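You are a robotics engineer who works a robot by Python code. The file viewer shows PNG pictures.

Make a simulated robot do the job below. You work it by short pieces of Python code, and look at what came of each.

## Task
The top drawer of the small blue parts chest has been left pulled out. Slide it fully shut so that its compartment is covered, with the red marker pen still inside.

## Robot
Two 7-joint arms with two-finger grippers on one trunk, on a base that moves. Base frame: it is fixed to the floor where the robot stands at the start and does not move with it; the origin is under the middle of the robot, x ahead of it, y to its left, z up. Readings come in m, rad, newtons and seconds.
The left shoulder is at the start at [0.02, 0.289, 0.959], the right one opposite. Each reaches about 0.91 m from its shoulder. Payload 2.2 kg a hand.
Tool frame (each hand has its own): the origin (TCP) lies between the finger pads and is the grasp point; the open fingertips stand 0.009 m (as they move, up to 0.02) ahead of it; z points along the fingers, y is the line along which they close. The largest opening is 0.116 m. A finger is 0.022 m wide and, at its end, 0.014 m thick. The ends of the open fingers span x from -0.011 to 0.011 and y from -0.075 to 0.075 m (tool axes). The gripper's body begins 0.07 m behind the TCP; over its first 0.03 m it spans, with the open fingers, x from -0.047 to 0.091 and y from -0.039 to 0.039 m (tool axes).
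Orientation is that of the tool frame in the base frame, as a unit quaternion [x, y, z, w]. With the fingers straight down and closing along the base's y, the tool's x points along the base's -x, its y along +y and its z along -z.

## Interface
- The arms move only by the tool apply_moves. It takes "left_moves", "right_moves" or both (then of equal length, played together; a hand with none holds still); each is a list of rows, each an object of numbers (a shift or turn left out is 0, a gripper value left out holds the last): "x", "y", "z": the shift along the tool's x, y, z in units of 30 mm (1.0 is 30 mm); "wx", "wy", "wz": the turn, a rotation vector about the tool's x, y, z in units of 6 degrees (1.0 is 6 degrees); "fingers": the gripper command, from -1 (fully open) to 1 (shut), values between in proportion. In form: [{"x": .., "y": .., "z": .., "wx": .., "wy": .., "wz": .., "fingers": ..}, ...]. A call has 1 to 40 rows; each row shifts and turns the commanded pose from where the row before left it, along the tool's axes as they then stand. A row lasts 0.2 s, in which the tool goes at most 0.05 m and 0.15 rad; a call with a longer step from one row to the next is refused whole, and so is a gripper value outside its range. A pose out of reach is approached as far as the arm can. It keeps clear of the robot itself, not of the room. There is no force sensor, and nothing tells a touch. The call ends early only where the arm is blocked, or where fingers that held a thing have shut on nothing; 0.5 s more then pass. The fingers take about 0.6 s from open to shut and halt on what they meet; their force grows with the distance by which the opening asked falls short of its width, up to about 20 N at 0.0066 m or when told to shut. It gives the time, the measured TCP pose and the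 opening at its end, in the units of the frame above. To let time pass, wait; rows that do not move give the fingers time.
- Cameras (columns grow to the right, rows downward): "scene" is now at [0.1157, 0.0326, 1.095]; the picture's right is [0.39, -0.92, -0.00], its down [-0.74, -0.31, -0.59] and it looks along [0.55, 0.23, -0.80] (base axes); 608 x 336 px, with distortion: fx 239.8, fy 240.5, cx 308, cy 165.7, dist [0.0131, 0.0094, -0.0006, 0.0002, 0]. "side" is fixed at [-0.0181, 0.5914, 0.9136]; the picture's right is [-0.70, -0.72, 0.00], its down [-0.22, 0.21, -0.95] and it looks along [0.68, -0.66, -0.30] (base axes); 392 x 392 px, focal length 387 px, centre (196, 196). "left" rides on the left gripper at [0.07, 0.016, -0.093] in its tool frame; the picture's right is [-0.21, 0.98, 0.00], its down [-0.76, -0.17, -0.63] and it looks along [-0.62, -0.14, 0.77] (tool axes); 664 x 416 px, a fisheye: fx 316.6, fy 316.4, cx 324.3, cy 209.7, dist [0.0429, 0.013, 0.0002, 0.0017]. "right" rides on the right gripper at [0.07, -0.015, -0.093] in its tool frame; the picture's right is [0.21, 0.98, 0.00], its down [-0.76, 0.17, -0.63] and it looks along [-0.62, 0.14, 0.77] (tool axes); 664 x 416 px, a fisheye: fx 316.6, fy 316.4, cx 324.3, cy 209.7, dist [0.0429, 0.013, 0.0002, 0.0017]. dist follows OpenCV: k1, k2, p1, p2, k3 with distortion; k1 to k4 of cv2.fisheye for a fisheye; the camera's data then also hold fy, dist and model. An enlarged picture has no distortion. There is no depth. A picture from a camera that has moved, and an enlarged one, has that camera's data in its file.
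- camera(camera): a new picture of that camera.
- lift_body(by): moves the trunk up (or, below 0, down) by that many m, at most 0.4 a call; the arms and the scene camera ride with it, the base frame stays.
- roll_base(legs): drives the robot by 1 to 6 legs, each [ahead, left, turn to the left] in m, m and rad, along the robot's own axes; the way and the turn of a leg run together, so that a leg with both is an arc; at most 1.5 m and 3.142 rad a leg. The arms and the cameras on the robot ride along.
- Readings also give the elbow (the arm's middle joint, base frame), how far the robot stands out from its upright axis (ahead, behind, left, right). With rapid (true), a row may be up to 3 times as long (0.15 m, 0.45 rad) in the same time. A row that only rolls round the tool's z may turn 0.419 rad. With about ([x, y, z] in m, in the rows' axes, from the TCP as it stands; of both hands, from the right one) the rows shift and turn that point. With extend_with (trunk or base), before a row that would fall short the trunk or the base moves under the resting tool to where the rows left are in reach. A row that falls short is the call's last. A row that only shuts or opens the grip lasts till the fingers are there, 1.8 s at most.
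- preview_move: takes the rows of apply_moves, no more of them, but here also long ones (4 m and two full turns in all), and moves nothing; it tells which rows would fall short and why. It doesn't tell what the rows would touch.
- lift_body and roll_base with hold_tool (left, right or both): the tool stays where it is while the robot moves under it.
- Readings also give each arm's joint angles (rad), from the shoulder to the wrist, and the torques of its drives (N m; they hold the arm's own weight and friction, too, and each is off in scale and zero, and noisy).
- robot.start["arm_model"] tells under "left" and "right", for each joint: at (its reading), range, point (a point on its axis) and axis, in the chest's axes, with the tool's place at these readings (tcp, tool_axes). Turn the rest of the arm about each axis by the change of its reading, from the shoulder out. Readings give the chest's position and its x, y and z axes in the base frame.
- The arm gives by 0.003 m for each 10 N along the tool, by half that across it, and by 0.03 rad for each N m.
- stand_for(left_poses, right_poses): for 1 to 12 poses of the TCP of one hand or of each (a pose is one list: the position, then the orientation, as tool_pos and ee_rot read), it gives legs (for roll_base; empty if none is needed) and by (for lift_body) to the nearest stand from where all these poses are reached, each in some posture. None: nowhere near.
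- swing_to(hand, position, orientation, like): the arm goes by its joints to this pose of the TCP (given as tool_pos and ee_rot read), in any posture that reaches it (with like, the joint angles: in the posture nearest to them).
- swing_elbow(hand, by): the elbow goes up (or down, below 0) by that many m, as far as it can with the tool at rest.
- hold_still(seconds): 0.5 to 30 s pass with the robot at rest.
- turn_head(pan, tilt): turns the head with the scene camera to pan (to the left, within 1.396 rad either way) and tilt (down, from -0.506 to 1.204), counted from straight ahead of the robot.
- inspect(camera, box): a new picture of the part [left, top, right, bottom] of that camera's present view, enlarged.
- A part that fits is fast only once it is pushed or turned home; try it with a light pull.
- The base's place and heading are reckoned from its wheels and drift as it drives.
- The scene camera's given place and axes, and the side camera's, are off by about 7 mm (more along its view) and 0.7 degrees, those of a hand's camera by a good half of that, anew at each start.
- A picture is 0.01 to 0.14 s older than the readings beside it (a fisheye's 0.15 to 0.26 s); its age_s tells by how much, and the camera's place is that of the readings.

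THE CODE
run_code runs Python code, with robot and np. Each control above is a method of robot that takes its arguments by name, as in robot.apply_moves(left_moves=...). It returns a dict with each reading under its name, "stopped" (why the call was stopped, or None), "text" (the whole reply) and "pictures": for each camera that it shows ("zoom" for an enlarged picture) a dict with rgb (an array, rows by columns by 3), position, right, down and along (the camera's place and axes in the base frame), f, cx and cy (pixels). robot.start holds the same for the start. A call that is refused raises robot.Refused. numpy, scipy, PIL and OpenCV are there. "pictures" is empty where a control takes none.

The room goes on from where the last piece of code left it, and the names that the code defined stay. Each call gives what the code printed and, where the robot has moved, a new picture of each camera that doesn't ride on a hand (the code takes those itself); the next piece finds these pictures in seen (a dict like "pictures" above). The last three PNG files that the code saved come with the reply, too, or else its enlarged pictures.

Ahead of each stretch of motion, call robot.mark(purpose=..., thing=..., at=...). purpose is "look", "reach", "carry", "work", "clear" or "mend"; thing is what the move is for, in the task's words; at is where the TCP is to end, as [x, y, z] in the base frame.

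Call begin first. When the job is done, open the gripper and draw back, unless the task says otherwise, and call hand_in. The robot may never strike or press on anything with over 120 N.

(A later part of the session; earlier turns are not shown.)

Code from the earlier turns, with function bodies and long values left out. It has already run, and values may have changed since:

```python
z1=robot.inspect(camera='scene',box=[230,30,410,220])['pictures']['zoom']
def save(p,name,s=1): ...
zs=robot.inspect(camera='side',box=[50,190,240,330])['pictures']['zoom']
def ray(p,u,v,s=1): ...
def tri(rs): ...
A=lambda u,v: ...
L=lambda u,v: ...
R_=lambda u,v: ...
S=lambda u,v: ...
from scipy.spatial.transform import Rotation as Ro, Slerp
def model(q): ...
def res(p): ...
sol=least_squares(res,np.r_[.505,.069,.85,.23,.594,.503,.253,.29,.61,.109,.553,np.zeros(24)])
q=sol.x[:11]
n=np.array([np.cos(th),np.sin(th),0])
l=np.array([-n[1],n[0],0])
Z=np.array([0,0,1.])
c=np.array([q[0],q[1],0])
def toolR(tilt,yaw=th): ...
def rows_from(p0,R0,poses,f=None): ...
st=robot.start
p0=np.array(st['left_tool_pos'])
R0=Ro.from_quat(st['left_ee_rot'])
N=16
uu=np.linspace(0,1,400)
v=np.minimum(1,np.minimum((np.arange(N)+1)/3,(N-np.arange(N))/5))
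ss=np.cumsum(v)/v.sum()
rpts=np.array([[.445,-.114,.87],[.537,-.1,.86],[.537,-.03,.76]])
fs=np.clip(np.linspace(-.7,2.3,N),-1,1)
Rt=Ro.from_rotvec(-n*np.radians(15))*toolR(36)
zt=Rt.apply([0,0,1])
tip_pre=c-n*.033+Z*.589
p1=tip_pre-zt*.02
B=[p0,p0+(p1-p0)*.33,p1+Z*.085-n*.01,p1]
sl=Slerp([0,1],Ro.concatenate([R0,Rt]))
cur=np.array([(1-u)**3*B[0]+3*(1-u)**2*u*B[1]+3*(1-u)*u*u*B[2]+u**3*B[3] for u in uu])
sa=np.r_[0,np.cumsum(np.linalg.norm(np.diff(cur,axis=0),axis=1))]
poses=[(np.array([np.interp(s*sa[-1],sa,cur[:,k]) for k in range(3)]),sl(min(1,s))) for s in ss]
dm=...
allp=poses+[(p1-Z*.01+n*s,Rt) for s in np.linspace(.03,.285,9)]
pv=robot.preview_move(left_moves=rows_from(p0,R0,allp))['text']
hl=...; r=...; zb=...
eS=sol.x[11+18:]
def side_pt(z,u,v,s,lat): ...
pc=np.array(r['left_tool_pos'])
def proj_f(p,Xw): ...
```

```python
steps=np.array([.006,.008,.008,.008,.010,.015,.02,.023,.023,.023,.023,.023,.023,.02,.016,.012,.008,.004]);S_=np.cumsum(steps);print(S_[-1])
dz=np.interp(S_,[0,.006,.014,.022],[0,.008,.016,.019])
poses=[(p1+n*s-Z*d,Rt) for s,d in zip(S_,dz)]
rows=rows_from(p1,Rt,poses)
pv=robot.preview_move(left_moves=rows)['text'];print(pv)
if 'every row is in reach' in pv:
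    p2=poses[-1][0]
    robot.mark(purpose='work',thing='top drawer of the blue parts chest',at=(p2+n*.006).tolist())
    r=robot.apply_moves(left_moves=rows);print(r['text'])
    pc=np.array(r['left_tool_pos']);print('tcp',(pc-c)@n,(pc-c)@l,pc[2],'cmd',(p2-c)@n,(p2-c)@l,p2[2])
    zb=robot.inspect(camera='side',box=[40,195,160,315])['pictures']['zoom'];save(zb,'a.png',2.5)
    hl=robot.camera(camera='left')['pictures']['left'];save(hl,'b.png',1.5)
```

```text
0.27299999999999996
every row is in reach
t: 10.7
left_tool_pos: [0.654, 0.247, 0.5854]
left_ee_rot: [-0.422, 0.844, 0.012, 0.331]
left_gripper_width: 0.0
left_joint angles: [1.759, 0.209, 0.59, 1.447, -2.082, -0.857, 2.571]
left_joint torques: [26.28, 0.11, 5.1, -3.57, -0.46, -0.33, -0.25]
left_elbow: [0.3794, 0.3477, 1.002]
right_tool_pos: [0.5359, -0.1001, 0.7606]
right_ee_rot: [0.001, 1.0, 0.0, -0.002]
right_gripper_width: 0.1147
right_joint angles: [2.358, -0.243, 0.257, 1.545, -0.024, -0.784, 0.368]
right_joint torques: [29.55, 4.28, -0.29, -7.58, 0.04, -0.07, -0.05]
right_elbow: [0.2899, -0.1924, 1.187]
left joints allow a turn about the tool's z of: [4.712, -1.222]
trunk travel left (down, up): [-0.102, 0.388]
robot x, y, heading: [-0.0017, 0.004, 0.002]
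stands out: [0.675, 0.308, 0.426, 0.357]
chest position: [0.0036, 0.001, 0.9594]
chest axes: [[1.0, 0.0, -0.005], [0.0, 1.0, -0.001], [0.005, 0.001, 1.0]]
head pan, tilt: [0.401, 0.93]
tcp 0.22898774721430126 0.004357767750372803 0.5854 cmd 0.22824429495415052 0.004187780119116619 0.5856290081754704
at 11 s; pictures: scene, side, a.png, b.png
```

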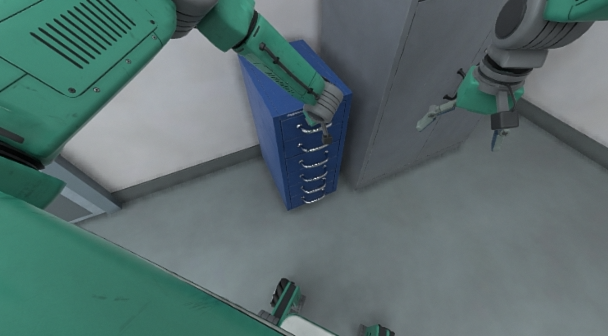

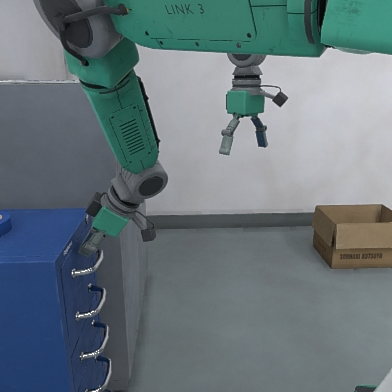

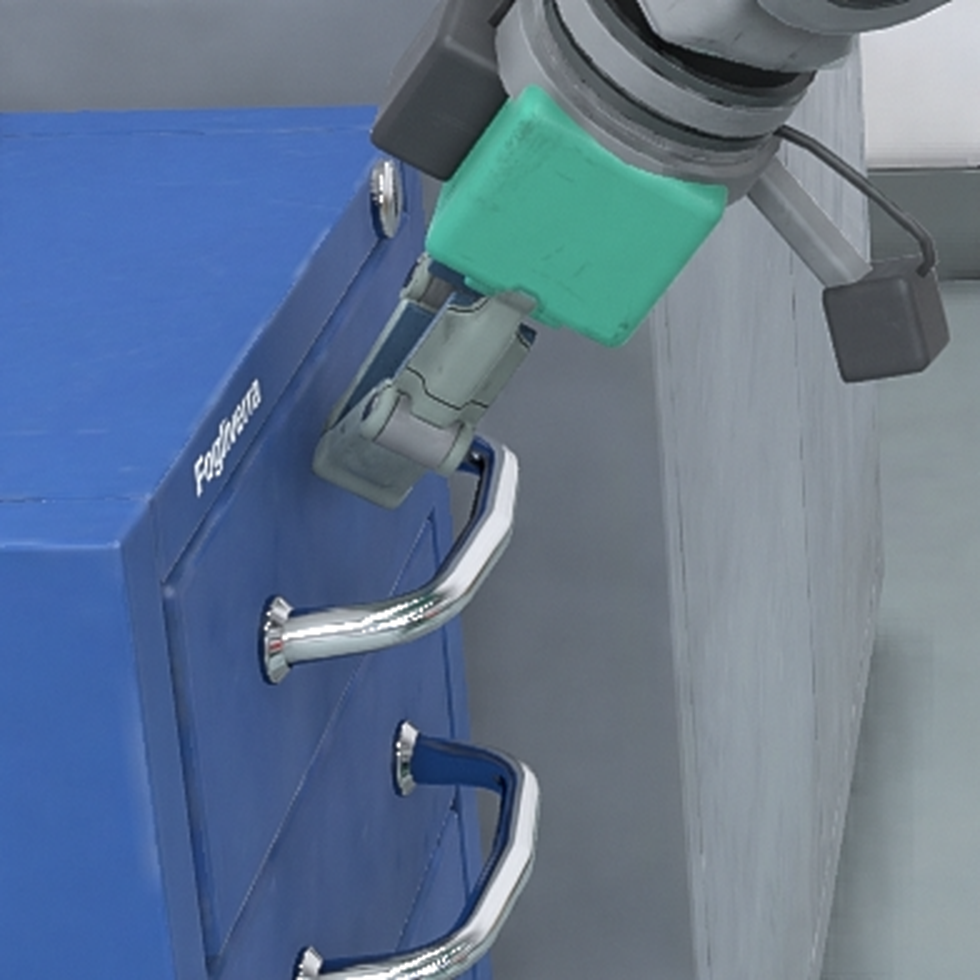

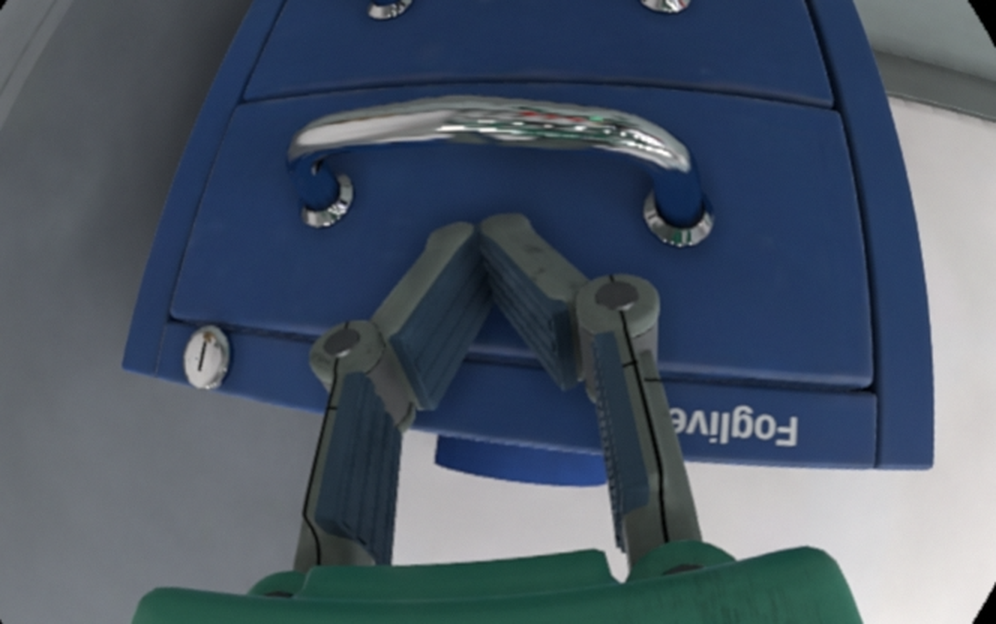

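```python
zc0=robot.inspect(camera='side',box=[45,255,115,325])['pictures']['zoom']
poses=[(p2+n*s,Rt) for s in (.003,.005)]
p3=poses[-1][0]
robot.mark(purpose='work',thing='top drawer of the blue parts chest',at=p3.tolist())
r=robot.apply_moves(left_moves=rows_from(p2,Rt,poses));print(r['text'])
pc=np.array(r['left_tool_pos']);print('tcp',(pc-c)@n,(pc-c)@l,pc[2],'cmd',(p3-c)@n)
zc1=robot.inspect(camera='side',box=[45,255,115,325])['pictures']['zoom']
save(dict(rgb=np.hstack([zc0['rgb'],zc1['rgb']])),'a.png',2)
hl=robot.camera(camera='left')['pictures']['left'];save(hl,'b.png',1.5)
```

```text
t: 11.5
left_tool_pos: [0.6561, 0.2481, 0.5874]
left_ee_rot: [-0.422, 0.844, 0.012, 0.331]
left_gripper_width: 0.0
left_joint angles: [1.759, 0.213, 0.588, 1.438, -2.077, -0.85, 2.56]
left_joint torques: [25.3, 2.1, 3.54, -4.52, -0.55, -0.58, -0.36]
left_elbow: [0.3775, 0.3458, 1.0042]
right_tool_pos: [0.5357, -0.1004, 0.7607]
right_ee_rot: [0.001, 1.0, 0.0, -0.002]
right_gripper_width: 0.1147
right_joint angles: [2.358, -0.243, 0.257, 1.545, -0.024, -0.784, 0.368]
right_joint torques: [28.82, 4.39, -0.21, -7.76, 0.08, -0.1, -0.06]
right_elbow: [0.2899, -0.1924, 1.187]
left joints allow a turn about the tool's z of: [5.061, -1.222]
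trunk travel left (down, up): [-0.102, 0.388]
robot x, y, heading: [-0.0017, 0.004, 0.002]
stands out: [0.678, 0.308, 0.427, 0.357]
chest position: [0.0033, 0.0008, 0.9594]
chest axes: [[1.0, -0.0001, -0.0047], [0.0001, 1.0, -0.0008], [0.0047, 0.0008, 1.0]]
head pan, tilt: [0.401, 0.93]
tcp 0.23120334117021 0.003514474549557936 0.5874 cmd 0.23324429495415056
at 12 s; pictures: scene, side, a.png, b.png
```

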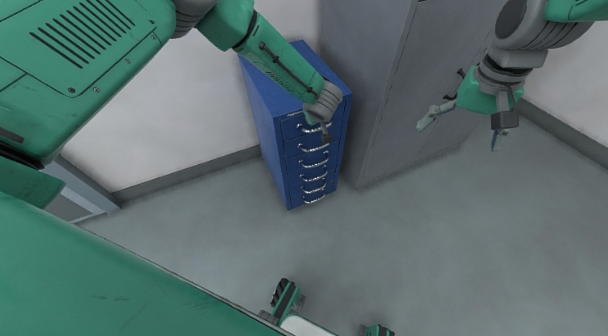

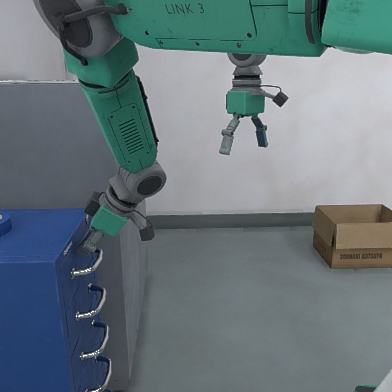

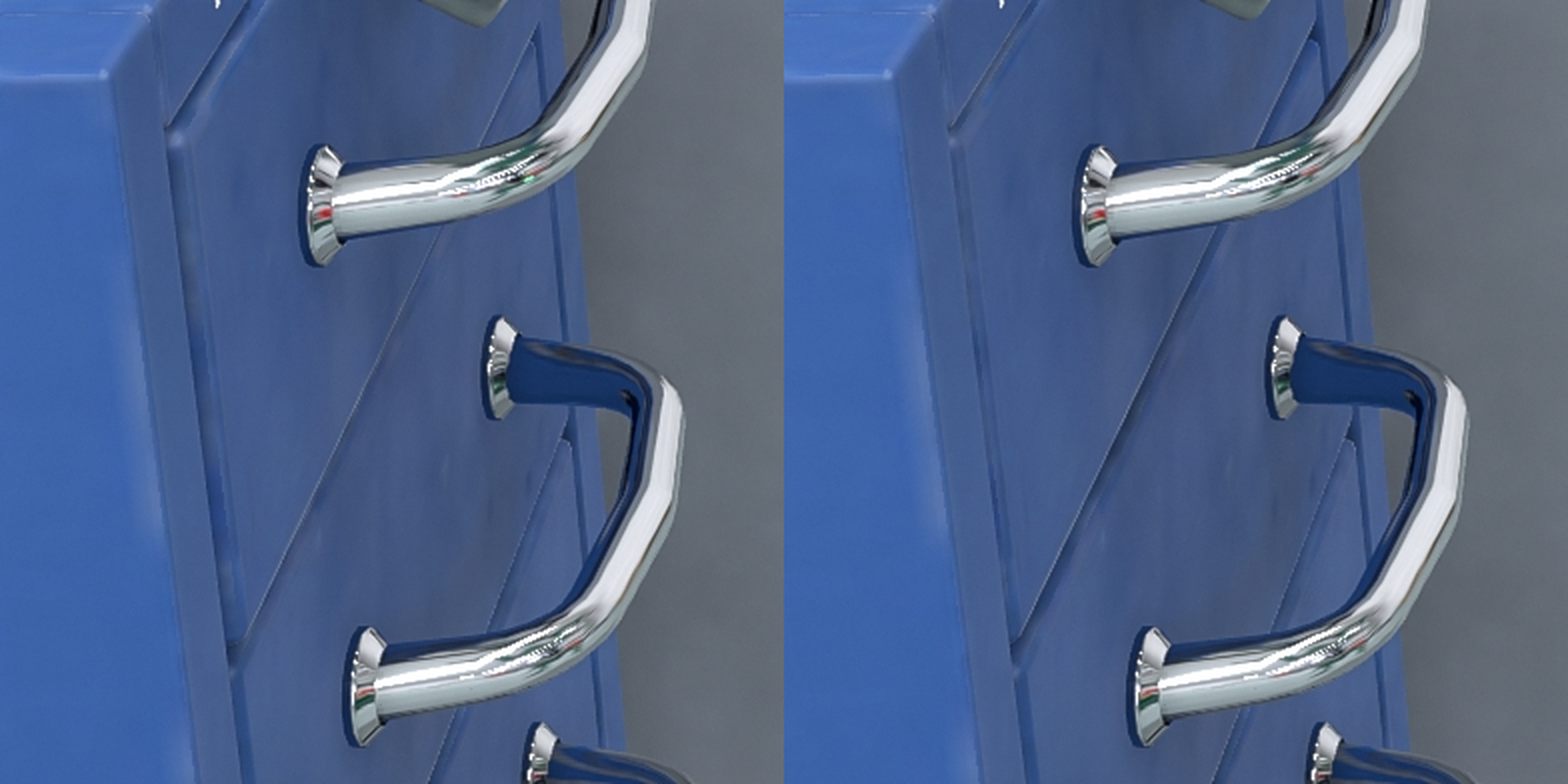

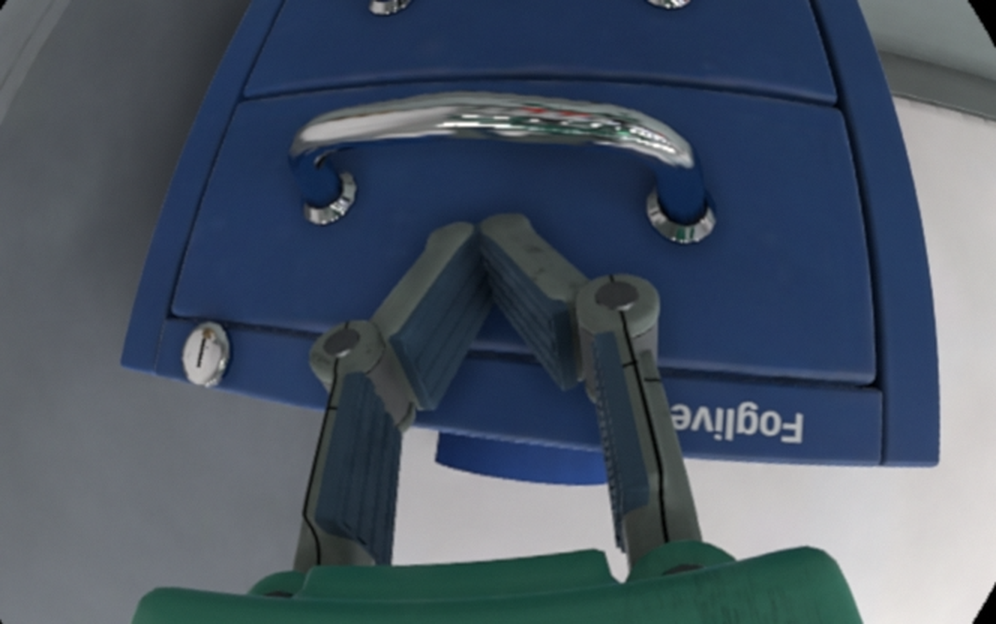

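```python
dvec=-n*.125+Z*.115
fr=np.array([.08,.22,.40,.58,.75,.88,.96,1.0])
poses=[(p3+dvec*s,Rt) for s in fr]
rows=rows_from(p3,Rt,poses,[1,1,.3,-.4,-1,-1,-1,-1])
pv=robot.preview_move(left_moves=rows)['text'];print(pv)
if 'every row is in reach' in pv:
    robot.mark(purpose='clear',thing='top drawer of the blue parts chest',at=poses[-1][0].tolist())
    r=robot.apply_moves(left_moves=rows);print(r['text'])
    zc2=robot.inspect(camera='side',box=[45,255,115,325])['pictures']['zoom']
    save(dict(rgb=np.hstack([zc1['rgb'],zc2['rgb']])),'a.png',2)
    hl=robot.camera(camera='left')['pictures']['left'];save(hl,'b.png',1.5)
    z3=robot.inspect(camera='scene',box=[230,30,410,220])['pictures']['zoom'];save(dict(rgb=np.vstack([z1['rgb'],z3['rgb']])),'c.png',1.5)
```

```text
every row is in reach
t: 13.6
left_tool_pos: [0.5739, 0.1553, 0.7027]
left_ee_rot: [-0.423, 0.844, 0.014, 0.33]
left_gripper_width: 0.1146
left_joint angles: [2.019, 0.148, 0.735, 1.792, -1.923, -1.098, 2.674]
left_joint torques: [22.73, 1.7, 5.92, -3.99, -0.55, -0.19, -0.27]
left_elbow: [0.3585, 0.3218, 1.0955]
right_tool_pos: [0.5358, -0.1005, 0.7605]
right_ee_rot: [0.001, 1.0, 0.0, -0.002]
right_gripper_width: 0.1147
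right_joint angles: [2.358, -0.243, 0.257, 1.543, -0.024, -0.784, 0.368]
right_joint torques: [29.47, 4.44, -0.14, -7.37, 0.07, 0.04, -0.05]
right_elbow: [0.2899, -0.1924, 1.187]
left joints allow a turn about the tool's z of: [5.76, -1.047]
trunk travel left (down, up): [-0.102, 0.388]
robot x, y, heading: [-0.0017, 0.004, 0.002]
stands out: [0.637, 0.309, 0.391, 0.358]
chest position: [0.0032, 0.0005, 0.9591]
chest axes: [[1.0, 0.0, -0.0046], [0.0, 1.0, -0.0005], [0.0046, 0.0005, 1.0]]
head pan, tilt: [0.401, 0.93]
at 14 s; pictures: scene, side, a.png, b.png, c.png
```

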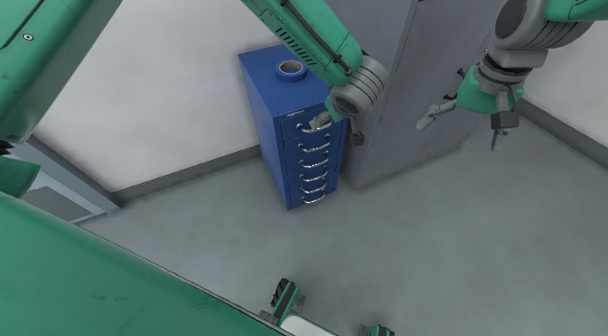

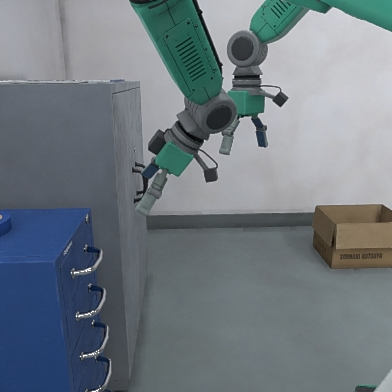

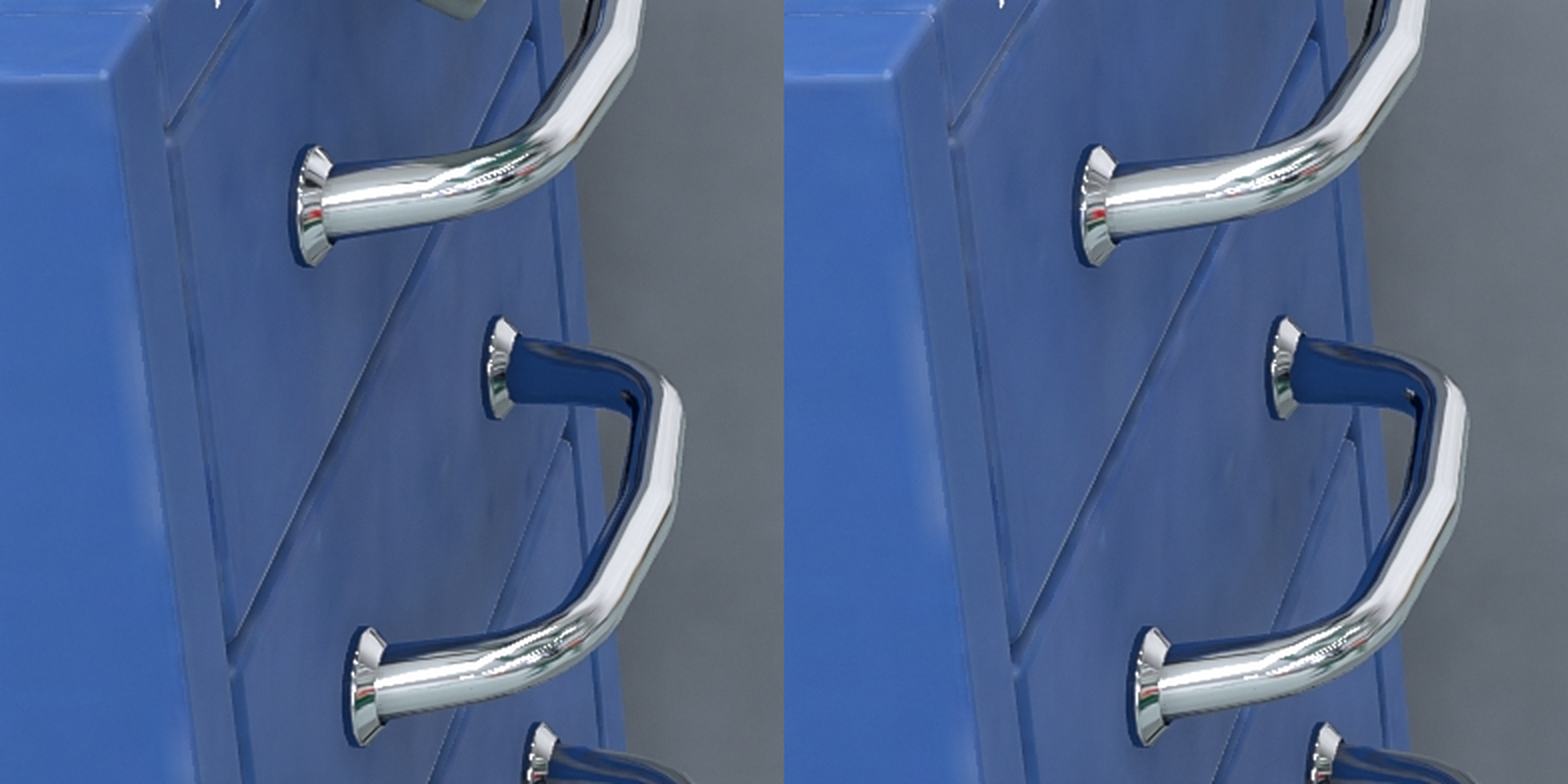

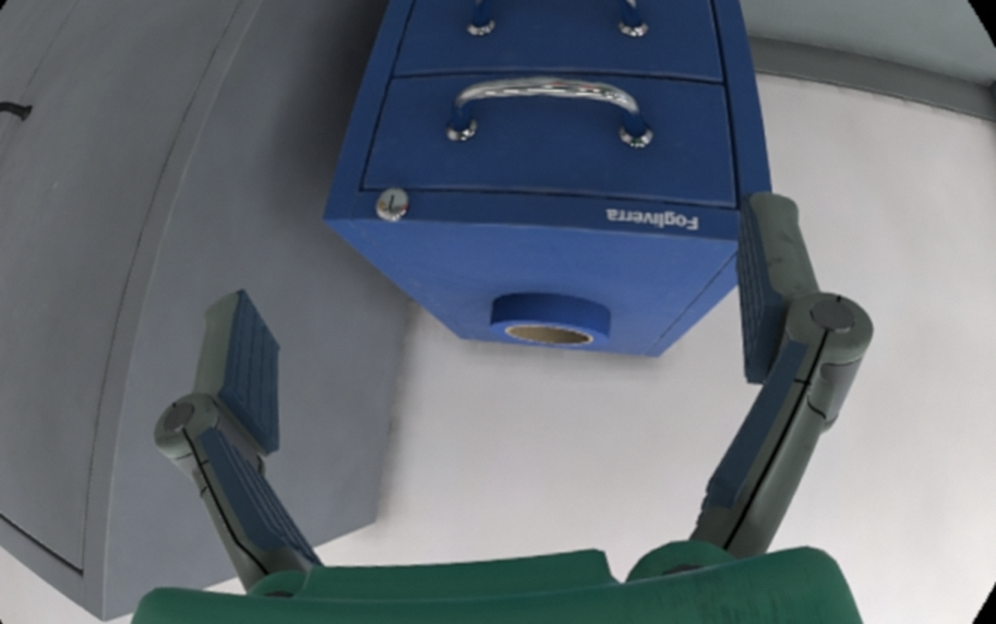

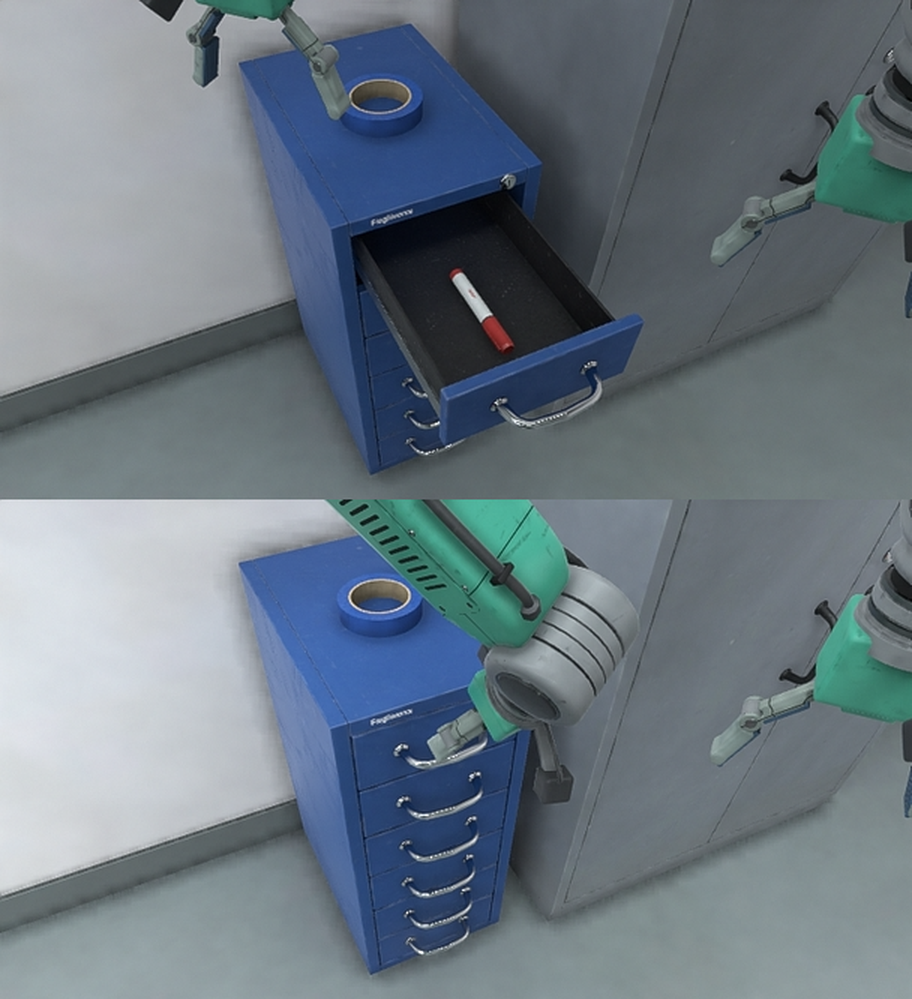

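Request:
hand_in()

```text
Handed in.
```

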